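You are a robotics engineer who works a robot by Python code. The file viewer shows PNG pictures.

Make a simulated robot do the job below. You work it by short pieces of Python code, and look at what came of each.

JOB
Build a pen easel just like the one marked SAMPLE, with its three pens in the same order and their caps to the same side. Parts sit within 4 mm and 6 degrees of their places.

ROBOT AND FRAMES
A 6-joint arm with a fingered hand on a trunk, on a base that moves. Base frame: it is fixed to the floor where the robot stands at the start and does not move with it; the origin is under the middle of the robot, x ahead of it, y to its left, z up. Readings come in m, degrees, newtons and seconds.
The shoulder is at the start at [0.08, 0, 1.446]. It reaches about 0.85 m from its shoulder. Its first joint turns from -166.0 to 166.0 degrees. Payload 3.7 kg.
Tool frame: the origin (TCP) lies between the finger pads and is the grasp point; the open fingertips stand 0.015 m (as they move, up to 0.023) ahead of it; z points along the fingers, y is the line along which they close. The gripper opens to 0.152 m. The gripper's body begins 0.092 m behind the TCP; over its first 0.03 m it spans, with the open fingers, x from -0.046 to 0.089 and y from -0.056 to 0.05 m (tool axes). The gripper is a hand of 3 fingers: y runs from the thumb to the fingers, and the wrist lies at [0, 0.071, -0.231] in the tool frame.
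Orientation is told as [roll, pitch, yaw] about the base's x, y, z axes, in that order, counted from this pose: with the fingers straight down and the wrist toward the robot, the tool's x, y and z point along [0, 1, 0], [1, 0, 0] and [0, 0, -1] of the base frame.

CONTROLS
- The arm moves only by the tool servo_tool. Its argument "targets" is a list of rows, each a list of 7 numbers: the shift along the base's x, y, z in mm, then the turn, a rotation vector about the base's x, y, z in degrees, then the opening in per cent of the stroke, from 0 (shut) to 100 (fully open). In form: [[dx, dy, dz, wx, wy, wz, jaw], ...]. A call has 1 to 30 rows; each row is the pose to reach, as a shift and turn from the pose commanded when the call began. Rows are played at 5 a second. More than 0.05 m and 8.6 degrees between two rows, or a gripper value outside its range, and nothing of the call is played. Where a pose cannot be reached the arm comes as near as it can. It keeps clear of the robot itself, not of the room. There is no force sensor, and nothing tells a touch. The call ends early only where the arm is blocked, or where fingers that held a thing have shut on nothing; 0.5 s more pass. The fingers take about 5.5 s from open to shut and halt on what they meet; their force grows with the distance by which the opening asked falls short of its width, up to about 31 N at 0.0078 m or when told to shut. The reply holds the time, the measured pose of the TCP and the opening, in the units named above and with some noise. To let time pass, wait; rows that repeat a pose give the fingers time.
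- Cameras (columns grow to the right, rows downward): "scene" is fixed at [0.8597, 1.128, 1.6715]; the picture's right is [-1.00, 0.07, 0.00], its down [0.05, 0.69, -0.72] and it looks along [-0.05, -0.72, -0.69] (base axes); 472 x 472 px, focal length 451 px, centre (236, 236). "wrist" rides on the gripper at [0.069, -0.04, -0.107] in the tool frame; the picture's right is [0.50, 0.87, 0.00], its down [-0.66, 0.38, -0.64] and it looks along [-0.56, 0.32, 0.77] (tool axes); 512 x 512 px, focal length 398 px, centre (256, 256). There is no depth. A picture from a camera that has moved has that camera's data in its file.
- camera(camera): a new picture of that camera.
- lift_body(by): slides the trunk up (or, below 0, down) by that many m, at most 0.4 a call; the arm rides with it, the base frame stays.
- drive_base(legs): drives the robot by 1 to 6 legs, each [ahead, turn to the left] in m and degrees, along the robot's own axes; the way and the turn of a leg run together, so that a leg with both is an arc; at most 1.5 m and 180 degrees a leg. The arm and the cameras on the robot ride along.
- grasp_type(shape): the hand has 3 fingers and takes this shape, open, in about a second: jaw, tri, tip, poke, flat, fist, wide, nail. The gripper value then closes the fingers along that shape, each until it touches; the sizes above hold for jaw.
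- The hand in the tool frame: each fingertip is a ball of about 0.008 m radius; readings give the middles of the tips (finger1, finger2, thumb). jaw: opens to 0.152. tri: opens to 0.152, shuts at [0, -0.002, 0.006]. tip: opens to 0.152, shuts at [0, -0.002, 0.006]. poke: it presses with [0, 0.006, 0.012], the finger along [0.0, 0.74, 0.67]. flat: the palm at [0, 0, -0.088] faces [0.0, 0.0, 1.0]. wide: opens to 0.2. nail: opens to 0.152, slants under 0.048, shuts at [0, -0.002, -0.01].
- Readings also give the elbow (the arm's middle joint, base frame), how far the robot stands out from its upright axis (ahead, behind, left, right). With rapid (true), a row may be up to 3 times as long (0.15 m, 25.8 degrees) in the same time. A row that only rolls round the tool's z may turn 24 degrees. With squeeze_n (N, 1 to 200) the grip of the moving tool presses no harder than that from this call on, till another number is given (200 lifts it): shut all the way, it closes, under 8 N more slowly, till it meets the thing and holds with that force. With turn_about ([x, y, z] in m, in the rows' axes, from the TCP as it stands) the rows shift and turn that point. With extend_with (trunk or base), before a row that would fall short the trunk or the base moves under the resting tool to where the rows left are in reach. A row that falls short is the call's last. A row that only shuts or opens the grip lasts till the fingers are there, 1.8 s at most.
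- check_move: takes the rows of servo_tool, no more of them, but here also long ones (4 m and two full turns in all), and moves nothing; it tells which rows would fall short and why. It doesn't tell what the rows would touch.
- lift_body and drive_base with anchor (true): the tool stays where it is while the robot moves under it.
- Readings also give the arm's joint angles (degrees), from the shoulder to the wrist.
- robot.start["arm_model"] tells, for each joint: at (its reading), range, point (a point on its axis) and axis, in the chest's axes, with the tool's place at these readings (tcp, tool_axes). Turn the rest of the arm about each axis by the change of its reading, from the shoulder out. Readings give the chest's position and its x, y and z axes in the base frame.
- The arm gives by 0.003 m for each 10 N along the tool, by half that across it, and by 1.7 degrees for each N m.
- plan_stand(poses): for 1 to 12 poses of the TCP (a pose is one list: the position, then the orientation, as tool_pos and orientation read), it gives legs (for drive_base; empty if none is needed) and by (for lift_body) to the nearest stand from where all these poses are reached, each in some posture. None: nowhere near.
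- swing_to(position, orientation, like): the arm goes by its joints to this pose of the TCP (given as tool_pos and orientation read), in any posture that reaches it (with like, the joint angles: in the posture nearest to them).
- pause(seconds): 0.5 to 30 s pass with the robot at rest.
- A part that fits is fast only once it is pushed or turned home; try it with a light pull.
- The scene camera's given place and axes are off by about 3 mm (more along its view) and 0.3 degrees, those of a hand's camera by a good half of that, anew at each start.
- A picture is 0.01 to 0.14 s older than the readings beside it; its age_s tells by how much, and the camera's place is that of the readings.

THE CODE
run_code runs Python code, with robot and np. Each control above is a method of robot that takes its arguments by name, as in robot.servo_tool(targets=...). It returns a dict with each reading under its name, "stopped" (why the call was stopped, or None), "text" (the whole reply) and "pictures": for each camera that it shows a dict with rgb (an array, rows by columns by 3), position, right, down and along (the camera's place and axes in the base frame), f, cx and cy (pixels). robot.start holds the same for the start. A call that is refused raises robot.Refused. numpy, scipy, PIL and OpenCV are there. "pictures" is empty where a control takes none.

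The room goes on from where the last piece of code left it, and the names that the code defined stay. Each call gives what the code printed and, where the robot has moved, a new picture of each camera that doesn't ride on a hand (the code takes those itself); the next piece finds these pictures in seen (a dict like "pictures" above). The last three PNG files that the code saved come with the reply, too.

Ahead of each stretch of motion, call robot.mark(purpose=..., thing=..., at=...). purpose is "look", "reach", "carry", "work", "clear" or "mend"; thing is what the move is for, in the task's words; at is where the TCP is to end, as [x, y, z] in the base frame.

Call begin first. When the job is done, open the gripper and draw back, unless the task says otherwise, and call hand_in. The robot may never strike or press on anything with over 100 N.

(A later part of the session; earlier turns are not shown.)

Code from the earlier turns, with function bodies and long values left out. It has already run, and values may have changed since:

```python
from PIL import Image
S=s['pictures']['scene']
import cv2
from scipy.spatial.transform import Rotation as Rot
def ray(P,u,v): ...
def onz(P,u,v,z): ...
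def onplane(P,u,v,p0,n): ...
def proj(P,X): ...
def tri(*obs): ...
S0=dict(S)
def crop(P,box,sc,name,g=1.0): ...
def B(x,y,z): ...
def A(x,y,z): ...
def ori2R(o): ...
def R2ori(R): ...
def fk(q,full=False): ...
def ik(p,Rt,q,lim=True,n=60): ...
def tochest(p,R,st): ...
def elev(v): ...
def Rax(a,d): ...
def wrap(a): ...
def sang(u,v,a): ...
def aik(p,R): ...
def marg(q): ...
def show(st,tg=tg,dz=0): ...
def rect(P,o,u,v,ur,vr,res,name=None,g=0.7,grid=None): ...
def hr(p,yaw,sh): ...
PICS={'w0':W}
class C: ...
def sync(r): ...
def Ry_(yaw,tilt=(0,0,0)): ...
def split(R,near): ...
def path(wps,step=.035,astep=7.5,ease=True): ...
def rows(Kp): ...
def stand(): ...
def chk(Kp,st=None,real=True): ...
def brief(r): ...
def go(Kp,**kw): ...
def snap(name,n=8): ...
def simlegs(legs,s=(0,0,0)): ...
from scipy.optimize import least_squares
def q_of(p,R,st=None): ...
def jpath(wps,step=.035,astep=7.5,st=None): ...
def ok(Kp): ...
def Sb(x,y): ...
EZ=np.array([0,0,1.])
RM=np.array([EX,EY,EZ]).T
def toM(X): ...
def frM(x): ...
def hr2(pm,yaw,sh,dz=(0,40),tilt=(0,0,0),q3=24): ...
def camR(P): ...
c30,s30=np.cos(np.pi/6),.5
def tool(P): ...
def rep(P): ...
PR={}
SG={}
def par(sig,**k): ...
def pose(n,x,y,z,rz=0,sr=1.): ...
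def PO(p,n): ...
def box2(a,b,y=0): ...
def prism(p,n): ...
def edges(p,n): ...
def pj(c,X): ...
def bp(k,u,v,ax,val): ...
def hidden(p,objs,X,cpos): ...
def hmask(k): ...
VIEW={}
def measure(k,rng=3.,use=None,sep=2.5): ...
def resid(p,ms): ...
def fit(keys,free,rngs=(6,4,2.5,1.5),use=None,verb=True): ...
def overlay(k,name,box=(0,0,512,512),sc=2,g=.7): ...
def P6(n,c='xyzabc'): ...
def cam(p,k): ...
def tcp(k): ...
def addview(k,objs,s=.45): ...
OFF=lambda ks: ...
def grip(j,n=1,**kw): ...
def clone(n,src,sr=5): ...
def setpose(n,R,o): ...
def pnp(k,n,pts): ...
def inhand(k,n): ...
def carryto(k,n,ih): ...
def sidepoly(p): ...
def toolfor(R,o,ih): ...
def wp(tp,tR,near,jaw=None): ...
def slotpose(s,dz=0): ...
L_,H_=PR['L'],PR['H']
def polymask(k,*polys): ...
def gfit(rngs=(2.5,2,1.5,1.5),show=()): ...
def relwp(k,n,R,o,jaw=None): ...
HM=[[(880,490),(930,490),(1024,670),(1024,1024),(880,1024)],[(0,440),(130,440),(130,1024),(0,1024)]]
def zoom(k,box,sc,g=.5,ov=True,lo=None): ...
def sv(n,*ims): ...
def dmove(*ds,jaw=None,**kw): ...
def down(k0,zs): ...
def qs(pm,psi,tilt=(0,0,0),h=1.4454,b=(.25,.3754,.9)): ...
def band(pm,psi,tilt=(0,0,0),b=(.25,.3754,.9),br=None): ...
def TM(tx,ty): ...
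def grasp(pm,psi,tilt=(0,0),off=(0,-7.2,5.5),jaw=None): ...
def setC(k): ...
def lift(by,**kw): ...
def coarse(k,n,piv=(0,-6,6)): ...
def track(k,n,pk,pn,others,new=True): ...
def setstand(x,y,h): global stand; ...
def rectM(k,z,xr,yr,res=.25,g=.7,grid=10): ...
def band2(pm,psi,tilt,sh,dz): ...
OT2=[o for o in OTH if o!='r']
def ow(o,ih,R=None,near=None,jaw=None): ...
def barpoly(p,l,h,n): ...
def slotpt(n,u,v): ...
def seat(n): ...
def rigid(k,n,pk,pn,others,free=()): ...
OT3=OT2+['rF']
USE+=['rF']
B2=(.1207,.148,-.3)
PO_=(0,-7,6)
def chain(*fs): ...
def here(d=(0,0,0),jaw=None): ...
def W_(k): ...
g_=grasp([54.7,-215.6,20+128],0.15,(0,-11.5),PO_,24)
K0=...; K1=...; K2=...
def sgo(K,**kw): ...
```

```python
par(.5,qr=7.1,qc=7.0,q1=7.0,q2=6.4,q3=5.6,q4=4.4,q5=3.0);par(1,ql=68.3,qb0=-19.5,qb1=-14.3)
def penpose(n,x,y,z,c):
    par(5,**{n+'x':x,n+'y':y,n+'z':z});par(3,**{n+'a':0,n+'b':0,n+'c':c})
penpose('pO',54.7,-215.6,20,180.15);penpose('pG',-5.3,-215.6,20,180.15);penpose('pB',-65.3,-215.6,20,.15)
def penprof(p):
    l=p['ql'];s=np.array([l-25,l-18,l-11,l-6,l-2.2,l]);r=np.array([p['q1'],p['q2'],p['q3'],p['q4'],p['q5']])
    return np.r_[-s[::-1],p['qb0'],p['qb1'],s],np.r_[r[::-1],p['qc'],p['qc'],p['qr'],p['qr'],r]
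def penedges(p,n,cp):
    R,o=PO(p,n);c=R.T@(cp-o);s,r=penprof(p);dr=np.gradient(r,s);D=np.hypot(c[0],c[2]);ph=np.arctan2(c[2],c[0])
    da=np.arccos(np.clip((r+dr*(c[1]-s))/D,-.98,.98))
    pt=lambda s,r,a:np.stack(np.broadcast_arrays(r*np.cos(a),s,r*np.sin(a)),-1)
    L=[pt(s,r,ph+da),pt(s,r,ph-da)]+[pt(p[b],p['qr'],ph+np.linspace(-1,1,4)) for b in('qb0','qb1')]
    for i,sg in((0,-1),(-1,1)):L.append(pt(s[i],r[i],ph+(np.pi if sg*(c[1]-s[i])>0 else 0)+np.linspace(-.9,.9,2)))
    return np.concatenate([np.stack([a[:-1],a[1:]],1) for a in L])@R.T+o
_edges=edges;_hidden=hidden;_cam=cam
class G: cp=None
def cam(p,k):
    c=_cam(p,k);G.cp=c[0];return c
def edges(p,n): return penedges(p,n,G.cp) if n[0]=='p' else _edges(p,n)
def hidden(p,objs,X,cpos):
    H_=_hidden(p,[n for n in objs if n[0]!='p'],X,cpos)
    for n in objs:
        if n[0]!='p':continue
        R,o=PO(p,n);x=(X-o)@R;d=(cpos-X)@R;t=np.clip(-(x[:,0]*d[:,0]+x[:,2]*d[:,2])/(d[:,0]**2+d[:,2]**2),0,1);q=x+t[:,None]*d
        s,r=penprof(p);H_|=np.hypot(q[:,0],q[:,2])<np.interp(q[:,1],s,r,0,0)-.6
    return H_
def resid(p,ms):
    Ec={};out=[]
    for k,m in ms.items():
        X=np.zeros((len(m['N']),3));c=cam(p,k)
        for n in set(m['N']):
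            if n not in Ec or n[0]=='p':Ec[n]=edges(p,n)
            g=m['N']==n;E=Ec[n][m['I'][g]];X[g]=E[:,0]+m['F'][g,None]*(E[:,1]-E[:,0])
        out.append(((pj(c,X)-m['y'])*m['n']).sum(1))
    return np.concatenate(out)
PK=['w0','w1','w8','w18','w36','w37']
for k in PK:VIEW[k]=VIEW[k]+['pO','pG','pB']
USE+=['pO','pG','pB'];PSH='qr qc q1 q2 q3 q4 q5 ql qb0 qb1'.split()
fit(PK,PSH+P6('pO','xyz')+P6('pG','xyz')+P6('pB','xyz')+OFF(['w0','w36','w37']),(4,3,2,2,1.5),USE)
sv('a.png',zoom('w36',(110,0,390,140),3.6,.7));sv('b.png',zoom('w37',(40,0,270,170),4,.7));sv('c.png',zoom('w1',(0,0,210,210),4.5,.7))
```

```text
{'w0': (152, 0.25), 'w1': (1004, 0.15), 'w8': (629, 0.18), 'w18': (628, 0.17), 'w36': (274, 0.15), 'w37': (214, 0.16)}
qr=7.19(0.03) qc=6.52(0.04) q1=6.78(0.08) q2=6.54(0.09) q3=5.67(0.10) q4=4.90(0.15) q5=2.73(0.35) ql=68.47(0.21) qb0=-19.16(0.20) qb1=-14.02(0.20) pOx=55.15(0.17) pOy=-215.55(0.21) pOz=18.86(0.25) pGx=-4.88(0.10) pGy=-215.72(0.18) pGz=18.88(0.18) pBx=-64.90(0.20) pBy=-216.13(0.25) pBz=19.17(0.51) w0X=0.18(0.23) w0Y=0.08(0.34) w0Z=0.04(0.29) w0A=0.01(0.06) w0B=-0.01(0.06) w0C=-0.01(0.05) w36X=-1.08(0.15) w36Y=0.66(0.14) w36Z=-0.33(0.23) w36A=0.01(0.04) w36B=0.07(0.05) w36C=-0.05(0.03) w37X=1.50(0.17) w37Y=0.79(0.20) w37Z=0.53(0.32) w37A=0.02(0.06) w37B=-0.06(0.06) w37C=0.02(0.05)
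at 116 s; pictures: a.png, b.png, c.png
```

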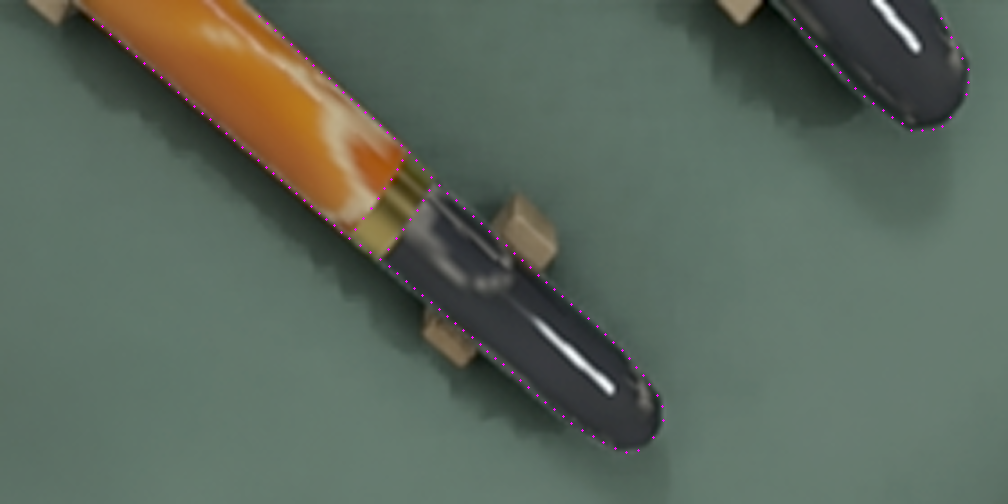

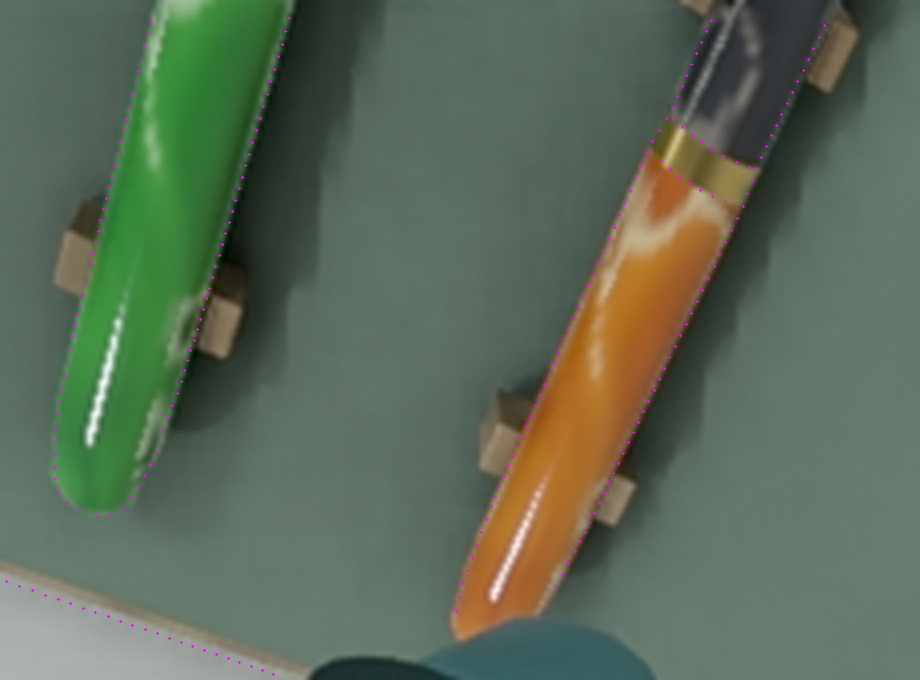

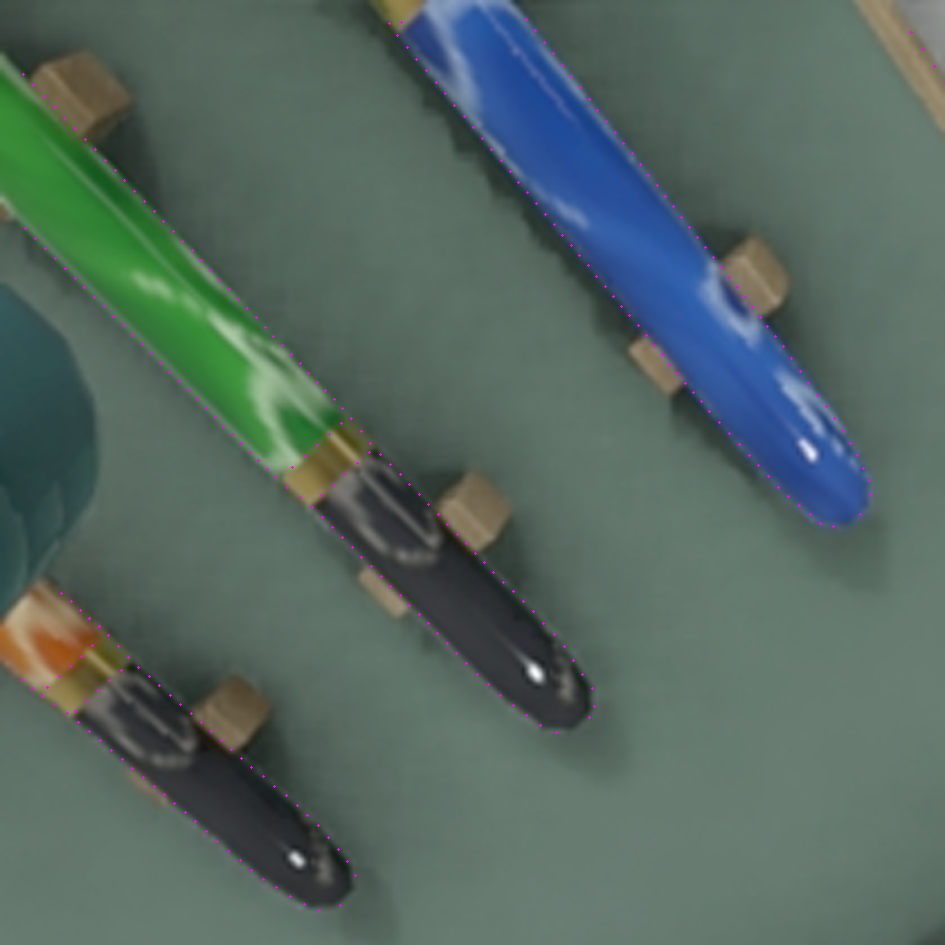

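```python
print(tcp('w37')[0],toM(grasp([55.1,-215.6,18.9],0.15,(0,-11.4),PO_)[0]))
lift(-.127)
snap('w38');addview('w38',OT3+['pO','pG','pB']);polymask('w38',*HM);PK+=['w38']
fit(['w38'],OFF(['w38']),(6,4,3,2),USE)
fit(PK,PSH+P6('pO','xyz')+P6('pG','xyz')+P6('pB','xyz')+OFF(['w0','w36','w37','w38']),(3,2,2,1.5),USE)
print(tcp('w38')[0],inhand('w38','pO')[1]);overlay('w38','c.png')
```

```text
[  61.2154 -214.3741  155.7071] [  60.7759 -215.5817   26.1652]
t 117.5 stop None pos [0.7181, 0.0016, 0.879] ori [-0.1, -11.4, -5.0] gap 0.0373 q [14.8, 57.2, 0.0, 24.6, -5.4, -109.9, -10.9] chest [0.1227, 0.1477, 1.3459]
  tips [[0.0227, 0.0126, 0.0066], [-0.0233, 0.013, 0.0059], [-0.0002, -0.026, 0.0061]]
  err mm [0.6772 0.9747 0.7249] [-0.707, 0.133]
{'w38': (516, 0.4)}
w38X=0.79(0.03) w38Y=0.89(0.04) w38Z=1.38(0.06) w38A=0.05(0.05) w38B=0.01(0.05) w38C=0.06(0.03)
{'w0': (147, 0.22), 'w1': (998, 0.15), 'w8': (632, 0.18), 'w18': (627, 0.17), 'w36': (274, 0.22), 'w37': (212, 0.19), 'w38': (517, 0.19)}
qr=7.13(0.02) qc=6.73(0.02) q1=6.68(0.05) q2=6.61(0.05) q3=5.97(0.06) q4=5.02(0.11) q5=2.91(0.15) ql=68.75(0.18) qb0=-19.77(0.16) qb1=-14.63(0.16) pOx=55.36(0.12) pOy=-216.19(0.18) pOz=18.36(0.17) pGx=-4.60(0.09) pGy=-216.19(0.17) pGz=18.57(0.18) pBx=-65.04(0.18) pBy=-215.94(0.27) pBz=19.60(0.44) w0X=-0.02(0.21) w0Y=-0.34(0.34) w0Z=0.30(0.28) w0A=-0.01(0.06) w0B=-0.01(0.06) w0C=-0.00(0.06) w36X=-1.11(0.15) w36Y=0.56(0.14) w36Z=-0.11(0.23) w36A=-0.01(0.04) w36B=0.07(0.05) w36C=-0.04(0.03) w37X=1.69(0.16) w37Y=0.77(0.18) w37Z=-0.13(0.29) w37A=0.03(0.06) w37B=-0.07(0.06) w37C=0.04(0.05) w38X=1.16(0.10) w38Y=0.73(0.08) w38Z=0.55(0.15) w38A=-0.01(0.05) w38B=-0.01(0.06) w38C=0.00(0.03)
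[  61.4944 -214.2245   28.9356] [-1.9121 -8.1053  9.1605]
at 118 s; pictures: scene, c.png
```

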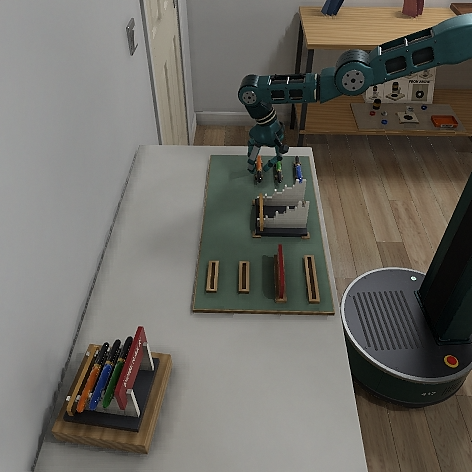

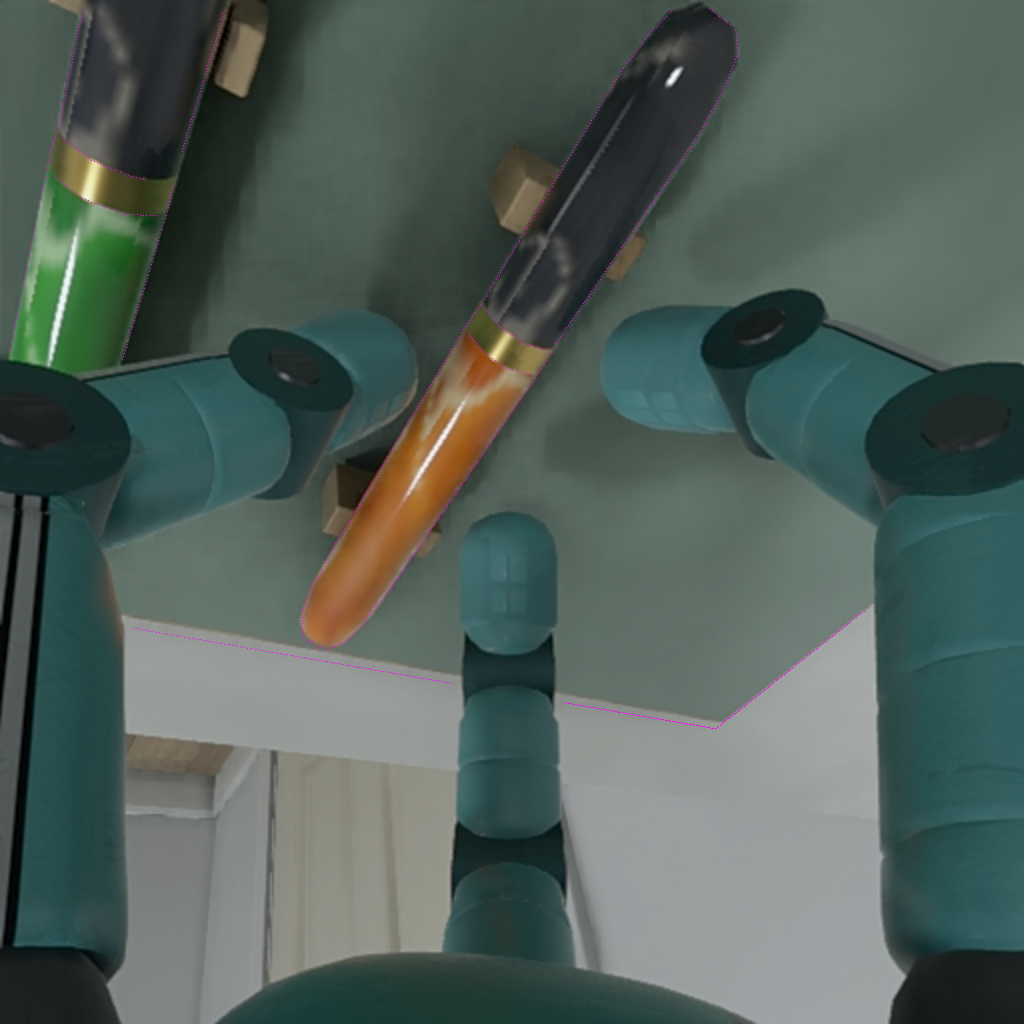

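```python
dmove((-.4,-1.8,-3.4,20),(-.4,-1.8,-3.4,0),squeeze_n=10)
def pentrack(k,n,pk,pn,others,new=True,free=()):
    if new:snap(k,6)
    addview(k,[n]+others,.6);polymask(k,*HM);ih=inhand(pk,pn);carryto(k,n,ih);u=[o for o in others if o!='m']
    fit([k],OFF([k]),(5,3,2),u,verb=False);carryto(k,n,ih)
    fit([k],OFF([k])+P6(n,'xyzac')+list(free),(9,6,4,3,2,1.5),u+[n]);ih=inhand(k,n);print('tcp',tcp(k)[0],'cmd',toM(C.p),'inhand',ih[1],'axis',ih[0][:,1])
pentrack('w39','p39','w38','pO',OT3+['pG','pB']);overlay('w39','c.png')
```

```text
t 119.6 stop None pos [0.7175, -0.0012, 0.8751] ori [-0.1, -11.5, -5.0] gap 0.0165 q [15.0, 58.1, 0.0, 21.7, -5.4, -107.8, -10.8] chest [0.1232, 0.1477, 1.346]
  tips [[0.0096, 0.0057, 0.0059], [-0.0094, 0.0047, 0.0039], [0.0, -0.0188, 0.0068]]
  err mm [ 0.6479 -0.0719  0.2249]
{'w39': (460, 0.22)}
w39X=1.06(0.03) w39Y=1.16(0.16) w39Z=-0.57(0.27) w39A=-0.00(0.06) w39B=-0.01(0.06) w39C=-0.00(0.05) p39x=55.12(0.07) p39y=-216.49(0.16) p39z=18.69(0.29) p39a=-0.07(0.15) p39c=-179.93(0.09)
tcp [  61.1446 -216.3121   24.3251] cmd [  59.9632 -217.3817   24.8751] inhand [-0.1181 -7.0232  4.3256] axis [-1.     -0.0069  0.0005]
at 120 s; pictures: scene, c.png
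```

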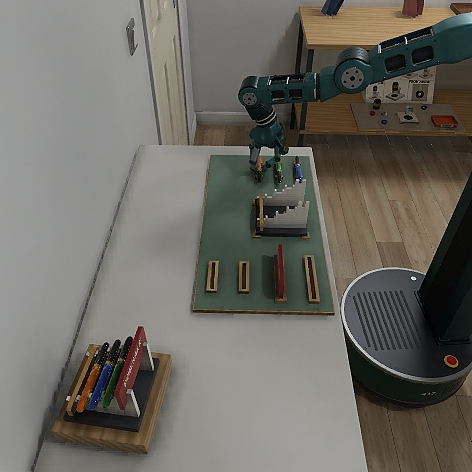

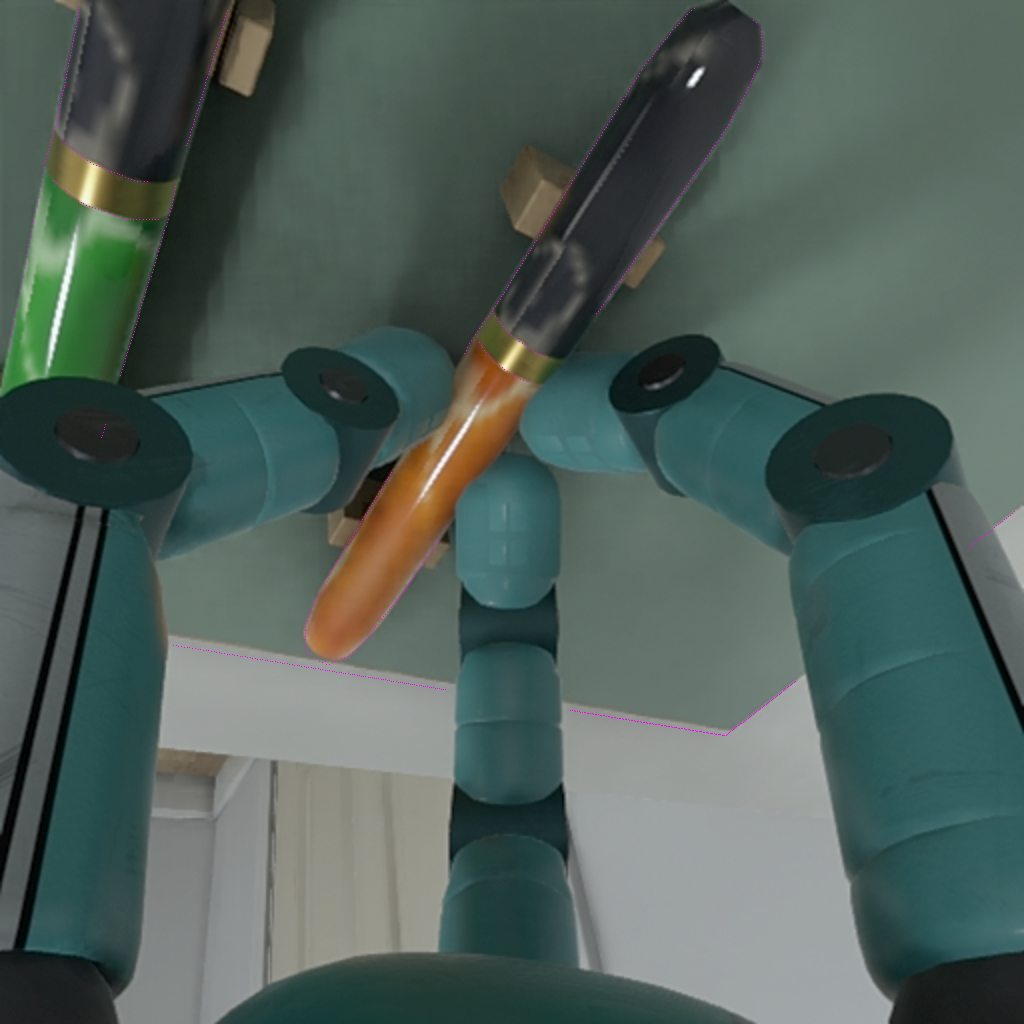

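```python
robot.mark(purpose='carry',thing='orange pen',at=frM([22,-1,55]).tolist())
lift(.13)
pentrack('w40','p40','w39','p39',OT3+['pG','pB']);overlay('w40','c.png')
```

```text
t 121.8 stop None pos [0.7175, -0.0018, 1.0039] ori [-0.1, -11.4, -5.0] gap 0.0158 q [15.1, 58.0, 0.0, 21.9, -5.4, -108.0, -10.9] chest [0.1214, 0.1484, 1.4771]
  tips [[0.008, 0.0035, 0.0038], [-0.0062, 0.0033, 0.0035], [-0.0004, -0.0195, 0.0066]]
  err mm [ 0.6479 -0.6719 -0.9751] [-0.837, 0.003]
{'w40': (390, 0.23)}
w40X=0.91(0.15) w40Y=-0.02(0.37) w40Z=-0.17(0.50) w40A=-0.00(0.06) w40B=-0.02(0.06) w40C=0.01(0.06) p40x=53.24(0.16) p40y=-217.16(0.37) p40z=147.83(0.52) p40a=0.40(0.15) p40c=-178.93(0.09)
tcp [  60.1443 -217.4598  154.2368] cmd [  59.9632 -217.3817  154.8751] inhand [ 0.3602 -8.0286  4.9192] axis [-0.9999  0.0086  0.01  ]
at 122 s; pictures: scene, c.png
```

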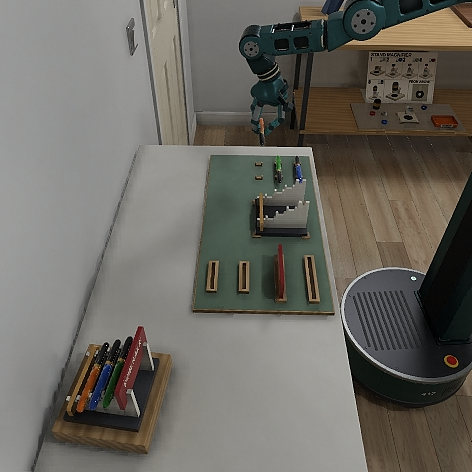

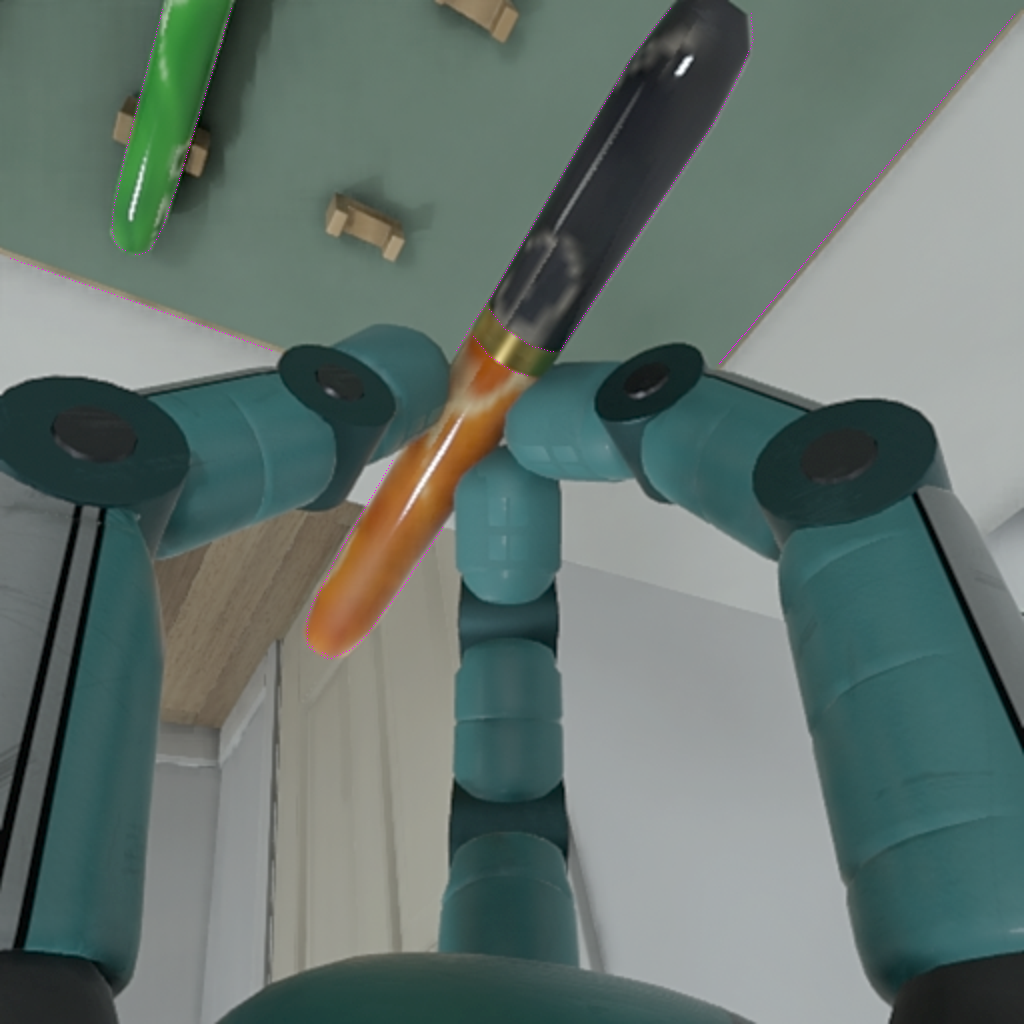

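```python
setpose('bS',Rax(EZ,-6.7),np.array([330.,505,30]));SG['bSa']=(0,.05);SG['bSb']=(0,.05)
bw,bl,bt=PR['bw'],PR['bl'],PR['bt']
def zz(x,y):return (2*(260-x/6),2*(490-y/6))   # from the earlier rotated enlargement of w4
pts=[((-bw,-bl,0),zz(247,757)),((-bw,-bl,-bt),zz(247,818)),((bw,-bl,0),zz(866,565)),((-L_,-49,.4),zz(208,688)),((-L_,-49,86.4),zz(233,197))]
ptsS=[((-bw,-bl,0),(835,340)),((-bw,bl,0),(688,835)),((bw,bl,0),(162,755)),((-L_,49,.4),(692,750))]
def rs(v):
    R=Rax(EZ,v[3]);return np.concatenate([pj(cam(PR,'w4'),R@X+v[:3])-np.array(x)/2 for X,x in pts]+[proj(S,frM(R@X+v[:3]))+v[4:]-[40+x[0]/7,310+x[1]/7] for X,x in ptsS]+[v[4:]*.5])
so=least_squares(rs,[330,505,30,-6.7,0,0]);print(so.x,np.abs(so.fun).max());vS=so.x
def build(tag,R,o):
    setpose('b'+tag,R,o)
    for n,x in(('sA',(0,-45,.4)),('sB',(0,45,.4)),('r',(53,0,2.2)),('h',(-50,0,58.7)),('pO',(30,0,33.6)),('pB',(4,0,49.6)),('pG',(-22,0,65.6))):setpose(n+tag,R,o+R@x)
    return [n+tag for n in('b','sA','sB','r','h','pO','pB','pG')]
SO=build('S',Rax(EZ,vS[3]),vS[:3])
for k in('w3','w4'):PICS[k+'s']=dict(PICS[k]);addview(k+'s',SO);PR.update({k+'s'+c:PR[k+c] for c in'XYZABC'})
fit(['w3s','w4s'],P6('bS','xyc')+P6('sAS','xyc'),(3,2,1.5),['bS','sAS'])
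SO=build('S',Rax(EZ,PR['bSc']),np.array([PR['bSx'],PR['bSy'],PR['bSz']]))
Image.fromarray(zoom('w4s',(110,345,240,480),8,.6)).rotate(180).save('a.png')
def scene_ov(P,objs,box,sc,off=(0,0),g=.7):
    im=cv2.resize((255*(P['rgb'][box[1]:box[3],box[0]:box[2]]/255.)**g).astype(np.uint8),None,fx=sc,fy=sc,interpolation=cv2.INTER_CUBIC);G.cp=toM(P['position'])
    for n in objs:
        X=np.concatenate([np.linspace(e[0],e[1],2+int(np.linalg.norm(e[1]-e[0])/2.5)) for e in edges(PR,n)]);X=X[~hidden(PR,objs,X,G.cp)]
        for x in(proj(P,frM(X))+off-box[:2])*sc:cv2.circle(im,(int(x[0]),int(x[1])),1,(255,0,255),-1)
    return im
sv('b.png',scene_ov(S0,SO,(50,320,180,445),8,vS[4:]))
```

```text
[332.8947 520.1378  45.8109  -6.775    1.6633   0.5155] 0.8316285606022734
{'w3s': (91, 0.52), 'w4s': (152, 0.16)}
bSx=333.29(0.30) bSy=520.42(0.13) bSc=-6.90(0.18) sASx=327.62(0.30) sASy=476.71(0.49) sASc=-5.94(0.52)
at 122 s; pictures: a.png, b.png
```

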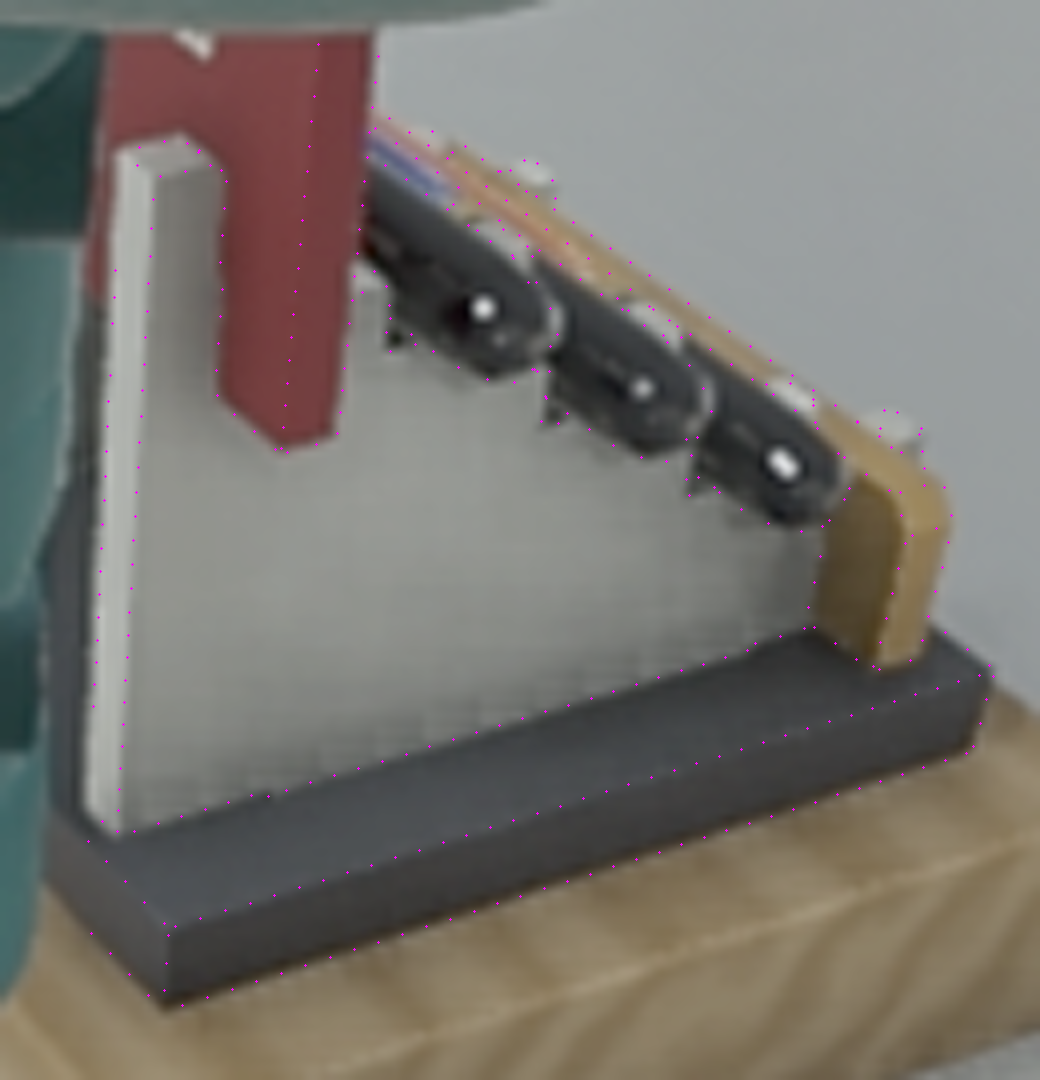

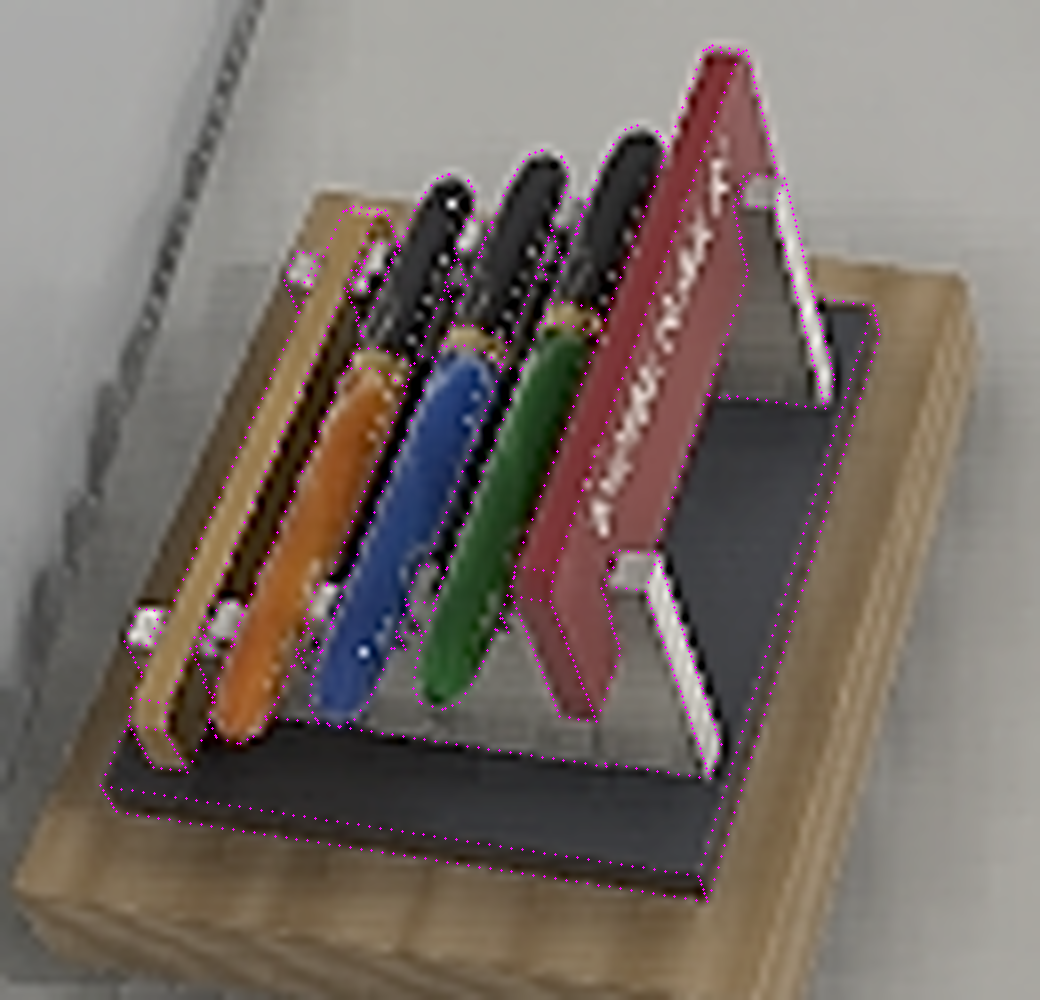

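```python
def penwp(o,ih,psi,lean,axis=None,jaw=None):
    """tool pose that puts the held pen's centre at o and its axis along `axis`"""
    tR=RM.T@Ry_(psi-5.5,(*TM(0,lean),0));a=tR@ih[0][:,1];b=np.array([-.004,1,0]) if axis is None else axis
    tR=Rot.from_rotvec(np.cross(a,b/np.linalg.norm(b))).as_matrix()@tR
    return wp(np.array(o)-tR@ih[1],tR,psi-5.5,jaw)
ih=inhand('w40','p40');w_=penwp([30.3,-1.8,68],ih,180,-15);print(toM(w_[0]),w_)
K1,K2=chain(lambda:jpath([(frM([62,-160,138]),92,TM(0,-6))],astep=8),lambda:path([(frM([42,-55,118]),155,TM(0,-12)),(w_[0]+[0.002,-.004,.018],w_[1],w_[2]),w_],step=.025,astep=8))
print(len(K1),len(K2));chk(K2[::3],real=False)
Kp=np.vstack([K1[:-1],K2]);print(np.linalg.norm(rows(Kp)[-1][3:6]))
sgo(K1);sgo(K2)
pentrack('w41','p41','w40','p40',OT3,free=P6('sA')+P6('sB')+P6('rF')+P6('b','xyc'));overlay('w41','c.png')
```

```text
[21.2726 -1.4561 70.6782] (array([0.699 , 0.2175, 0.9207]), np.float64(174.31243845434398), array([ -0.8028, -14.9902]), None)
14 13
[ 0.724  0.06   0.988 95.801 -0.672 -6.167  0.   ] (array([  1.,  36.,  61., -40., -85., -96.]), np.float64(29.6))
[  0.722   0.091   0.984 118.575  -1.038  -7.88    0.   ] (array([  -2.,   28.,   72.,  -37.,  -75., -113.]), np.float64(40.1))
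[  0.718   0.133   0.975 141.291  -1.144 -10.289   0.   ] (array([  -5.,   22.,   80.,  -31.,  -63., -130.]), np.float64(42.0))
[  0.71    0.183   0.961 163.937  -1.04  -13.258   0.   ] (array([  -9.,   17.,   83.,  -23.,  -51., -148.]), np.float64(24.1))
[  0.699   0.218   0.921 174.312  -0.803 -14.99    0.   ] (array([ -12.,   14.,   77.,  -22.,  -40., -151.]), np.float64(20.6))
179.59889815081723
t 125.1 stop None pos [0.7256, 0.0565, 0.9874] ori [-6.0, 1.1, 92.3] gap 0.0157 q [1.5, 36.8, 0.0, 59.1, -40.6, -87.0, -93.2] chest [0.1212, 0.1486, 1.4771]
  tips [[0.008, 0.0035, 0.0038], [-0.0062, 0.0033, 0.0035], [-0.0004, -0.0195, 0.0066]]
  err mm [ 1.2208  0.7058 -0.6   ]
t 128.8 stop None pos [0.6977, 0.2169, 0.9196] ori [-0.8, 15.4, 174.3] gap 0.0157 q [-12.6, 13.8, 0.0, 77.3, -22.6, -39.3, -151.3] chest [0.1213, 0.1485, 1.4771]
  tips [[0.008, 0.0035, 0.0038], [-0.0062, 0.0033, 0.0035], [-0.0004, -0.0195, 0.0066]]
  err mm [-1.3351 -0.6118 -1.0782]
{'w41': (1259, 0.19)}
w41X=1.23(0.15) w41Y=0.43(0.21) w41Z=-0.36(0.07) w41A=0.03(0.04) w41B=0.01(0.04) w41C=-0.02(0.04) p41x=30.65(0.15) p41y=-1.95(0.24) p41z=66.92(0.20) p41a=0.96(0.17) p41c=0.41(0.07) sAx=-0.87(0.18) sAy=-46.47(0.20) sAz=19.01(0.03) sAa=-0.14(0.08) sAb=-0.01(0.02) sAc=0.58(0.06) sBx=-1.11(0.14) sBy=43.68(0.19) sBz=19.00(0.03) sBa=0.00(0.10) sBb=0.00(0.02) sBc=0.01(0.10) rFx=51.70(0.24) rFy=-2.77(4.19) rFz=21.47(1.68) rFa=0.77(2.72) rFb=0.12(0.23) rFc=0.33(0.37) bx=-0.12(0.16) by=-1.35(0.19) bc=0.15(0.10)
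tcp [21.6979 -1.3974 68.8513] cmd [21.2726 -1.4561 70.6782] inhand [ 0.5624 -8.1362  4.2062] axis [-0.9999  0.0106 -0.0045]
at 129 s; pictures: scene, c.png
```

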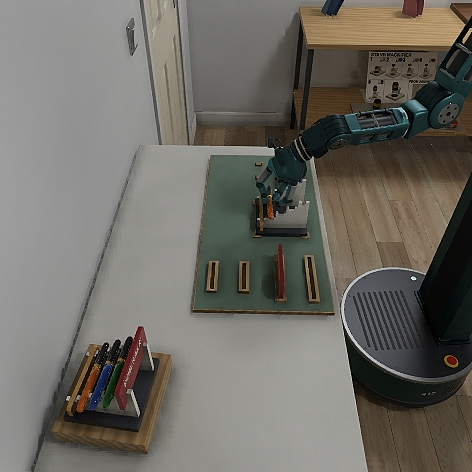

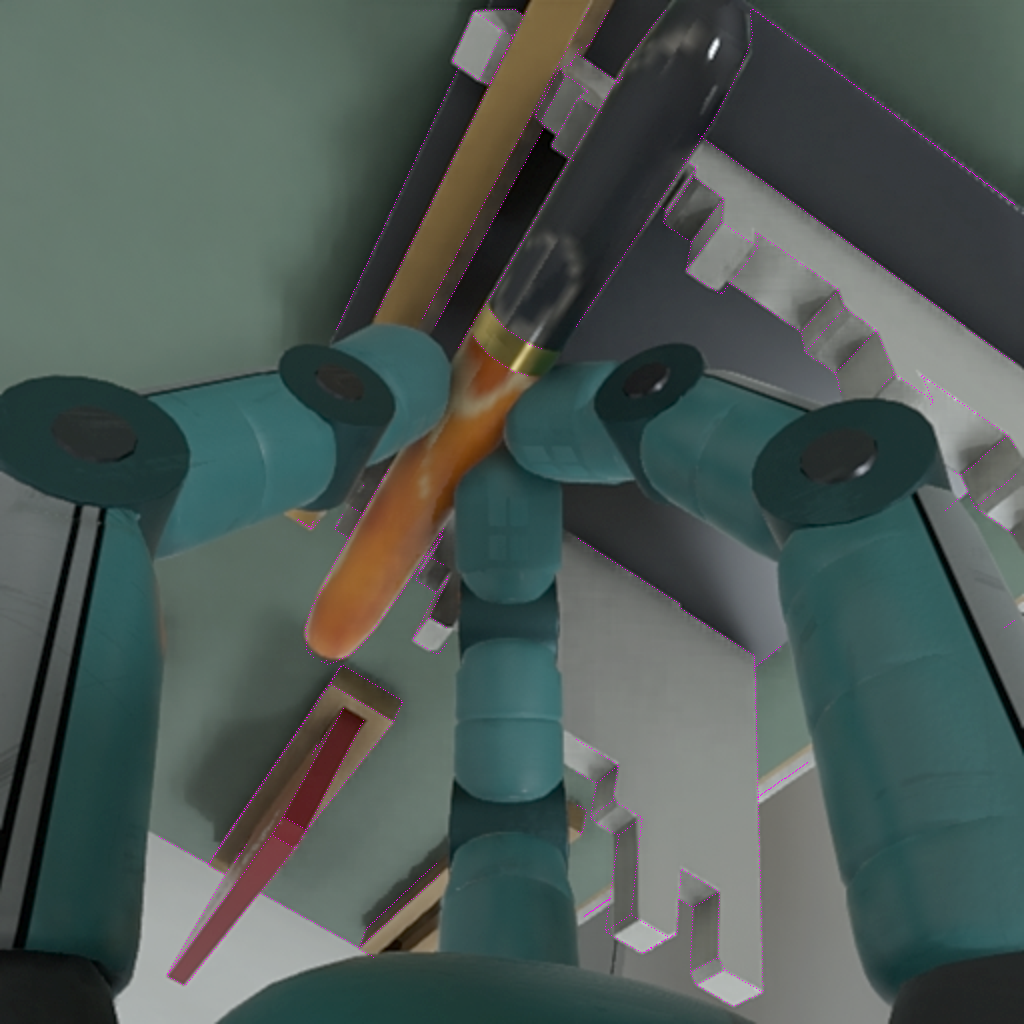

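```python
PR.update(rFy=-1.2,rFz=20.8,rFa=0)
def notch(i):
    u=PR['n0']+PR['nw']/2+i*PR['du'];v=PR['nf']-i*PR['dv']+7.0;return slotpt('sA',u,v),slotpt('sB',u,v)
a_,b_=notch(2);d=(a_+b_)/2-PO(PR,'p41')[1];print(a_,b_,d)
dmove((d[0],d[1],-2),(d[0],d[1],-6),(d[0],d[1],-10),(d[0],d[1],d[2]+1.5),(d[0],d[1],d[2]-.3))
pentrack('w42','p42','w41','p41',OT3);overlay('w42','c.png')
```

```text
[ 28.8254 -46.0867  52.7487] [28.5941 43.6864 52.7396] [ -1.9418   0.7482 -14.1746]
t 130.0 stop None pos [0.6971, 0.2184, 0.9102] ori [-0.9, 15.4, 174.3] gap 0.0159 q [-12.9, 14.0, 0.0, 74.7, -24.0, -37.1, -149.4] chest [0.1204, 0.1478, 1.4756]
  tips [[0.0069, 0.004, 0.0038], [-0.0069, 0.0036, 0.002], [-0.0004, -0.0195, 0.0066]]
  err mm [-0.0739 -0.0427  3.9964]
{'w42': (1035, 0.31)}
w42X=1.19(0.02) w42Y=1.27(0.02) w42Z=-0.07(0.05) w42A=-0.26(0.02) w42B=0.05(0.04) w42C=-0.09(0.01) p42x=29.06(0.03) p42y=0.75(0.10) p42z=57.78(0.19) p42a=1.19(0.16) p42c=0.33(0.05)
tcp [19.9586  1.309  59.6288] cmd [19.3308 -0.7078 56.2036] inhand [ 0.5764 -8.2857  4.2001] axis [-0.9999  0.0083 -0.0089]
at 130 s; pictures: scene, c.png
```

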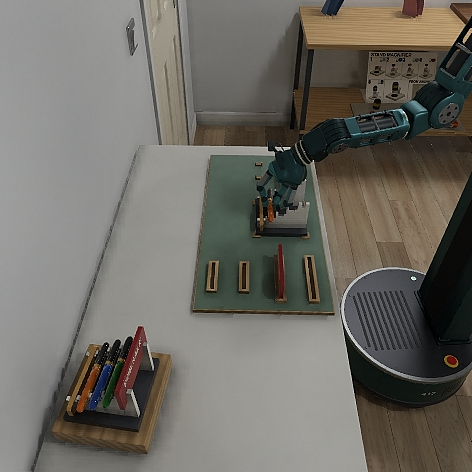

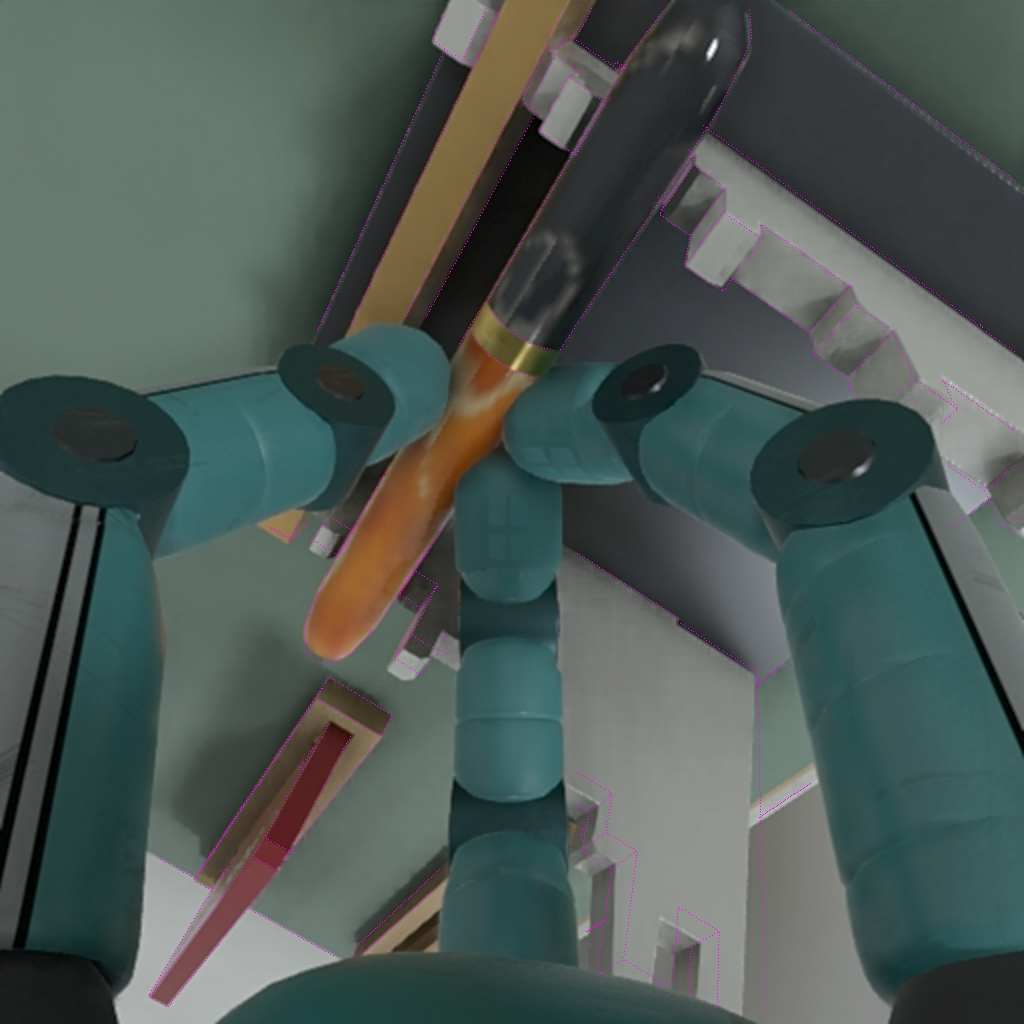

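```python
clone('sB42','sB');seat('sB42');VIEW['w42']=[n if n!='sB' else 'sB42' for n in VIEW['w42']];PR['sB42a']=-2
fit(['w42'],OFF(['w42'])+P6('sB42')+P6('p42','xyzac'),(7,5,3,2,1.5),USE+['sB42','p42'])
def toolray(u,v):
    c=cam(PR,'w42');tp,tR=tcp('w42');return tR.T@(c[0]-tp),tR.T@c[1]@np.array([(u/2-256)/c[2],(v/2-256)/c[2],1])
def onf(u,v,e,off):
    o,d=toolray(u,v);n=np.array([-e[1],e[0],0]);n*=np.sign(n@o);X=o+d*(off-n@o)/(n@d);return round(X@e,1),round(X[2],1),round(np.linalg.norm(X-o))
E1=np.array([c30,.5,0]);E2=np.array([-c30,.5,0]);E3=np.array([0,-1.,0])
for off in(8,9.5):
    print('closed f1',onf(645,380,E1,off),onf(836,457,E1,off),'th',onf(340,382,E3,off),onf(93,433,E3,off))
    print('24% f1',onf(760,326,E1,off),onf(965,421,E1,off),'th',onf(295,366,E3,off),onf(28,418,E3,off))
```

```text
{'w42': (1195, 0.27)}
w42X=1.22(0.02) w42Y=1.31(0.02) w42Z=-0.14(0.05) w42A=-0.25(0.02) w42B=0.09(0.04) w42C=-0.10(0.01) sB42x=-1.12(0.06) sB42y=44.50(0.11) sB42z=19.00(0.03) sB42a=-3.52(0.10) sB42b=-0.00(0.02) sB42c=-0.02(0.09) p42x=29.08(0.03) p42y=0.81(0.10) p42z=57.67(0.19) p42a=1.17(0.16) p42c=0.34(0.05)
closed f1 (np.float64(27.0), np.float64(-11.0), 115) (np.float64(44.4), np.float64(-41.5), 90) th (np.float64(30.9), np.float64(-14.7), 112) (np.float64(52.4), np.float64(-42.7), 90)
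24% f1 (np.float64(43.7), np.float64(-11.1), 115) (np.float64(56.3), np.float64(-43.7), 90) th (np.float64(37.1), np.float64(-15.8), 111) (np.float64(57.9), np.float64(-44.2), 90)
closed f1 (np.float64(27.3), np.float64(-13.4), 112) (np.float64(44.3), np.float64(-43.2), 88) th (np.float64(31.1), np.float64(-17.1), 109) (np.float64(52.1), np.float64(-44.4), 88)
24% f1 (np.float64(43.6), np.float64(-13.6), 112) (np.float64(55.9), np.float64(-45.4), 88) th (np.float64(37.1), np.float64(-18.2), 108) (np.float64(57.4), np.float64(-45.8), 88)
at 130 s; pictures: none, as the robot has not moved
```

```python
from matplotlib.path import Path as MP
```

```text
Traceback (most recent call last):
  File "code81", line 2, in <module>
    from matplotlib.path import Path as MP
ModuleNotFoundError: No module named 'matplotlib'
at 130 s; pictures: none, as the robot has not moved
```

```python
def fingerpts(rf,rt):
    out=[]
    for e,r in((E1,rf),(E2,rf),(E3,rt)):
        J_=[(r,5.5,8),(np.interp(r,[8,26,34],[27,43.7,49]) if e is not E3 else np.interp(r,[19.5,26,34],[31,37,44]),-12.5 if e is not E3 else -16,10.5),(np.interp(r,[8,19.5,26,34],[44.4,52,57,61]),-43.5,11.5),(42,-92,12)]
        for a,b in zip(J_[:-1],J_[1:]):
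            for f in np.linspace(0,1,8):
                v=np.array(a)*(1-f)+np.array(b)*f;out.append(np.r_[e*v[0]+EZ*v[1],v[2]])
    return np.array(out)
def sdist(n,X):
    if n[0]=='p':
        R,o=PO(PR,n);x=(X-o)@R;return np.sqrt(x[:,0]**2+x[:,2]**2+np.maximum(np.abs(x[:,1])-62,0)**2)-7
    polys,t,R,o=prism(PR,n);x=(X-o)@R;V=polys[0].astype(np.float32)
    d=np.array([-cv2.pointPolygonTest(V,(float(a),float(b)),True) for a,b,_ in x]);return np.hypot(np.maximum(d,0),np.maximum(np.abs(x[:,2])-t/2,0))
def clear(tp,tR,rf,rt,objs):
    F=fingerpts(rf,rt);X=F[:,:3]@tR.T+tp;return {n:round(float((sdist(n,X)-F[:,3]).min()),1) for n in objs}
def wpose(w):return toM(w[0]),RM.T@Ry_(w[1],(*w[2],0))
EO=['sA','sB','rF'];print('now',clear(*tcp('w42'),8,19.5,EO+['sB42']),'before',clear(*tcp('w41'),8,19.5,EO))
ih=inhand('w42','p42')
for lean in(-8,-4,0,4,8,12,16,20):
    p_=wpose(penwp([28.7,-1.2,52.7],ih,180,lean));print(lean,clear(*p_,8,19.5,EO),clear(*p_,21.7,21.7,EO))
```

```text
now {'sA': -2.0, 'sB': -5.5, 'rF': 8.1, 'sB42': -1.4} before {'sA': 1.9, 'sB': 2.8, 'rF': 16.2}
-8 {'sA': -1.9, 'sB': -3.3, 'rF': 3.0} {'sA': -9.6, 'sB': -10.0, 'rF': 1.9}
-4 {'sA': 0.9, 'sB': -0.3, 'rF': 2.5} {'sA': -7.1, 'sB': -6.6, 'rF': 1.1}
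0 {'sA': 3.6, 'sB': 2.5, 'rF': 2.0} {'sA': -4.4, 'sB': -4.1, 'rF': 0.4}
4 {'sA': 6.5, 'sB': 5.2, 'rF': 1.7} {'sA': -1.3, 'sB': -1.7, 'rF': -0.2}
8 {'sA': 7.5, 'sB': 5.6, 'rF': 1.3} {'sA': 0.6, 'sB': -1.1, 'rF': -0.6}
12 {'sA': 8.0, 'sB': 6.2, 'rF': 0.6} {'sA': 0.5, 'sB': -1.3, 'rF': -1.0}
16 {'sA': 8.6, 'sB': 6.8, 'rF': 0.1} {'sA': 0.7, 'sB': -1.1, 'rF': -1.8}
20 {'sA': 9.2, 'sB': 7.3, 'rF': -0.6} {'sA': 1.3, 'sB': -0.5, 'rF': -2.4}
at 130 s; pictures: none, as the robot has not moved
```

```python
def coff(k):return PICS[k]['cmd'][0]-frM(tcp(k)[0])
def addo(w,o):return (w[0]+o,)+tuple(w[1:])
o_=coff('w41')*.7
robot.mark(purpose='mend',thing='orange pen',at=penwp([28.7,-1.2,52.7],ih,180,5)[0].tolist())
Kp=path([addo(penwp([29,-1.2,62],ih,180,-13),o_),addo(penwp([28.7,-1.4,60],ih,180,5),o_)],step=.006,astep=5)
sgo(Kp);pentrack('w43','p43','w42','p42',OT3,free=P6('sA')+P6('sB')+P6('rF','xc')+P6('b','xyc'));overlay('w43','c.png');print(notch(2))
```

```text
t 132.5 stop None pos [0.6985, 0.2188, 0.9157] ori [0.6, -4.7, 174.5] gap 0.0159 q [-10.5, 28.2, 0.0, 60.7, -11.4, -55.2, -161.0] chest [0.1213, 0.149, 1.4747]
  tips [[0.0069, 0.004, 0.0038], [-0.0069, 0.0036, 0.002], [-0.0004, -0.0195, 0.0066]]
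  err mm [ 0.1368  0.5649 -0.5135]
{'w43': (1475, 0.17)}
w43X=0.11(0.14) w43Y=0.31(0.20) w43Z=0.06(0.06) w43A=-0.05(0.03) w43B=0.08(0.04) w43C=0.02(0.04) p43x=27.88(0.15) p43y=0.06(0.21) p43z=60.28(0.16) p43a=0.42(0.15) p43c=0.16(0.08) sAx=-0.80(0.17) sAy=-46.56(0.19) sAz=19.00(0.03) sAa=-0.11(0.06) sAb=-0.00(0.02) sAc=0.57(0.05) sBx=-1.12(0.12) sBy=43.87(0.18) sBz=19.00(0.03) sBa=0.09(0.08) sBb=-0.00(0.02) sBc=0.01(0.08) rFx=51.90(0.14) rFc=0.18(0.09) bx=-0.63(0.25) by=-1.44(0.18) bc=0.15(0.08)
tcp [20.2583  0.282  65.773 ] cmd [20.5344 -0.8004 66.2135] inhand [ 0.1589 -8.0579  4.8408] axis [-0.9998  0.0047 -0.0181]
(array([ 28.8983, -46.1989,  52.7406]), array([28.5838, 43.8215, 52.7417]))
at 133 s; pictures: scene, c.png
```

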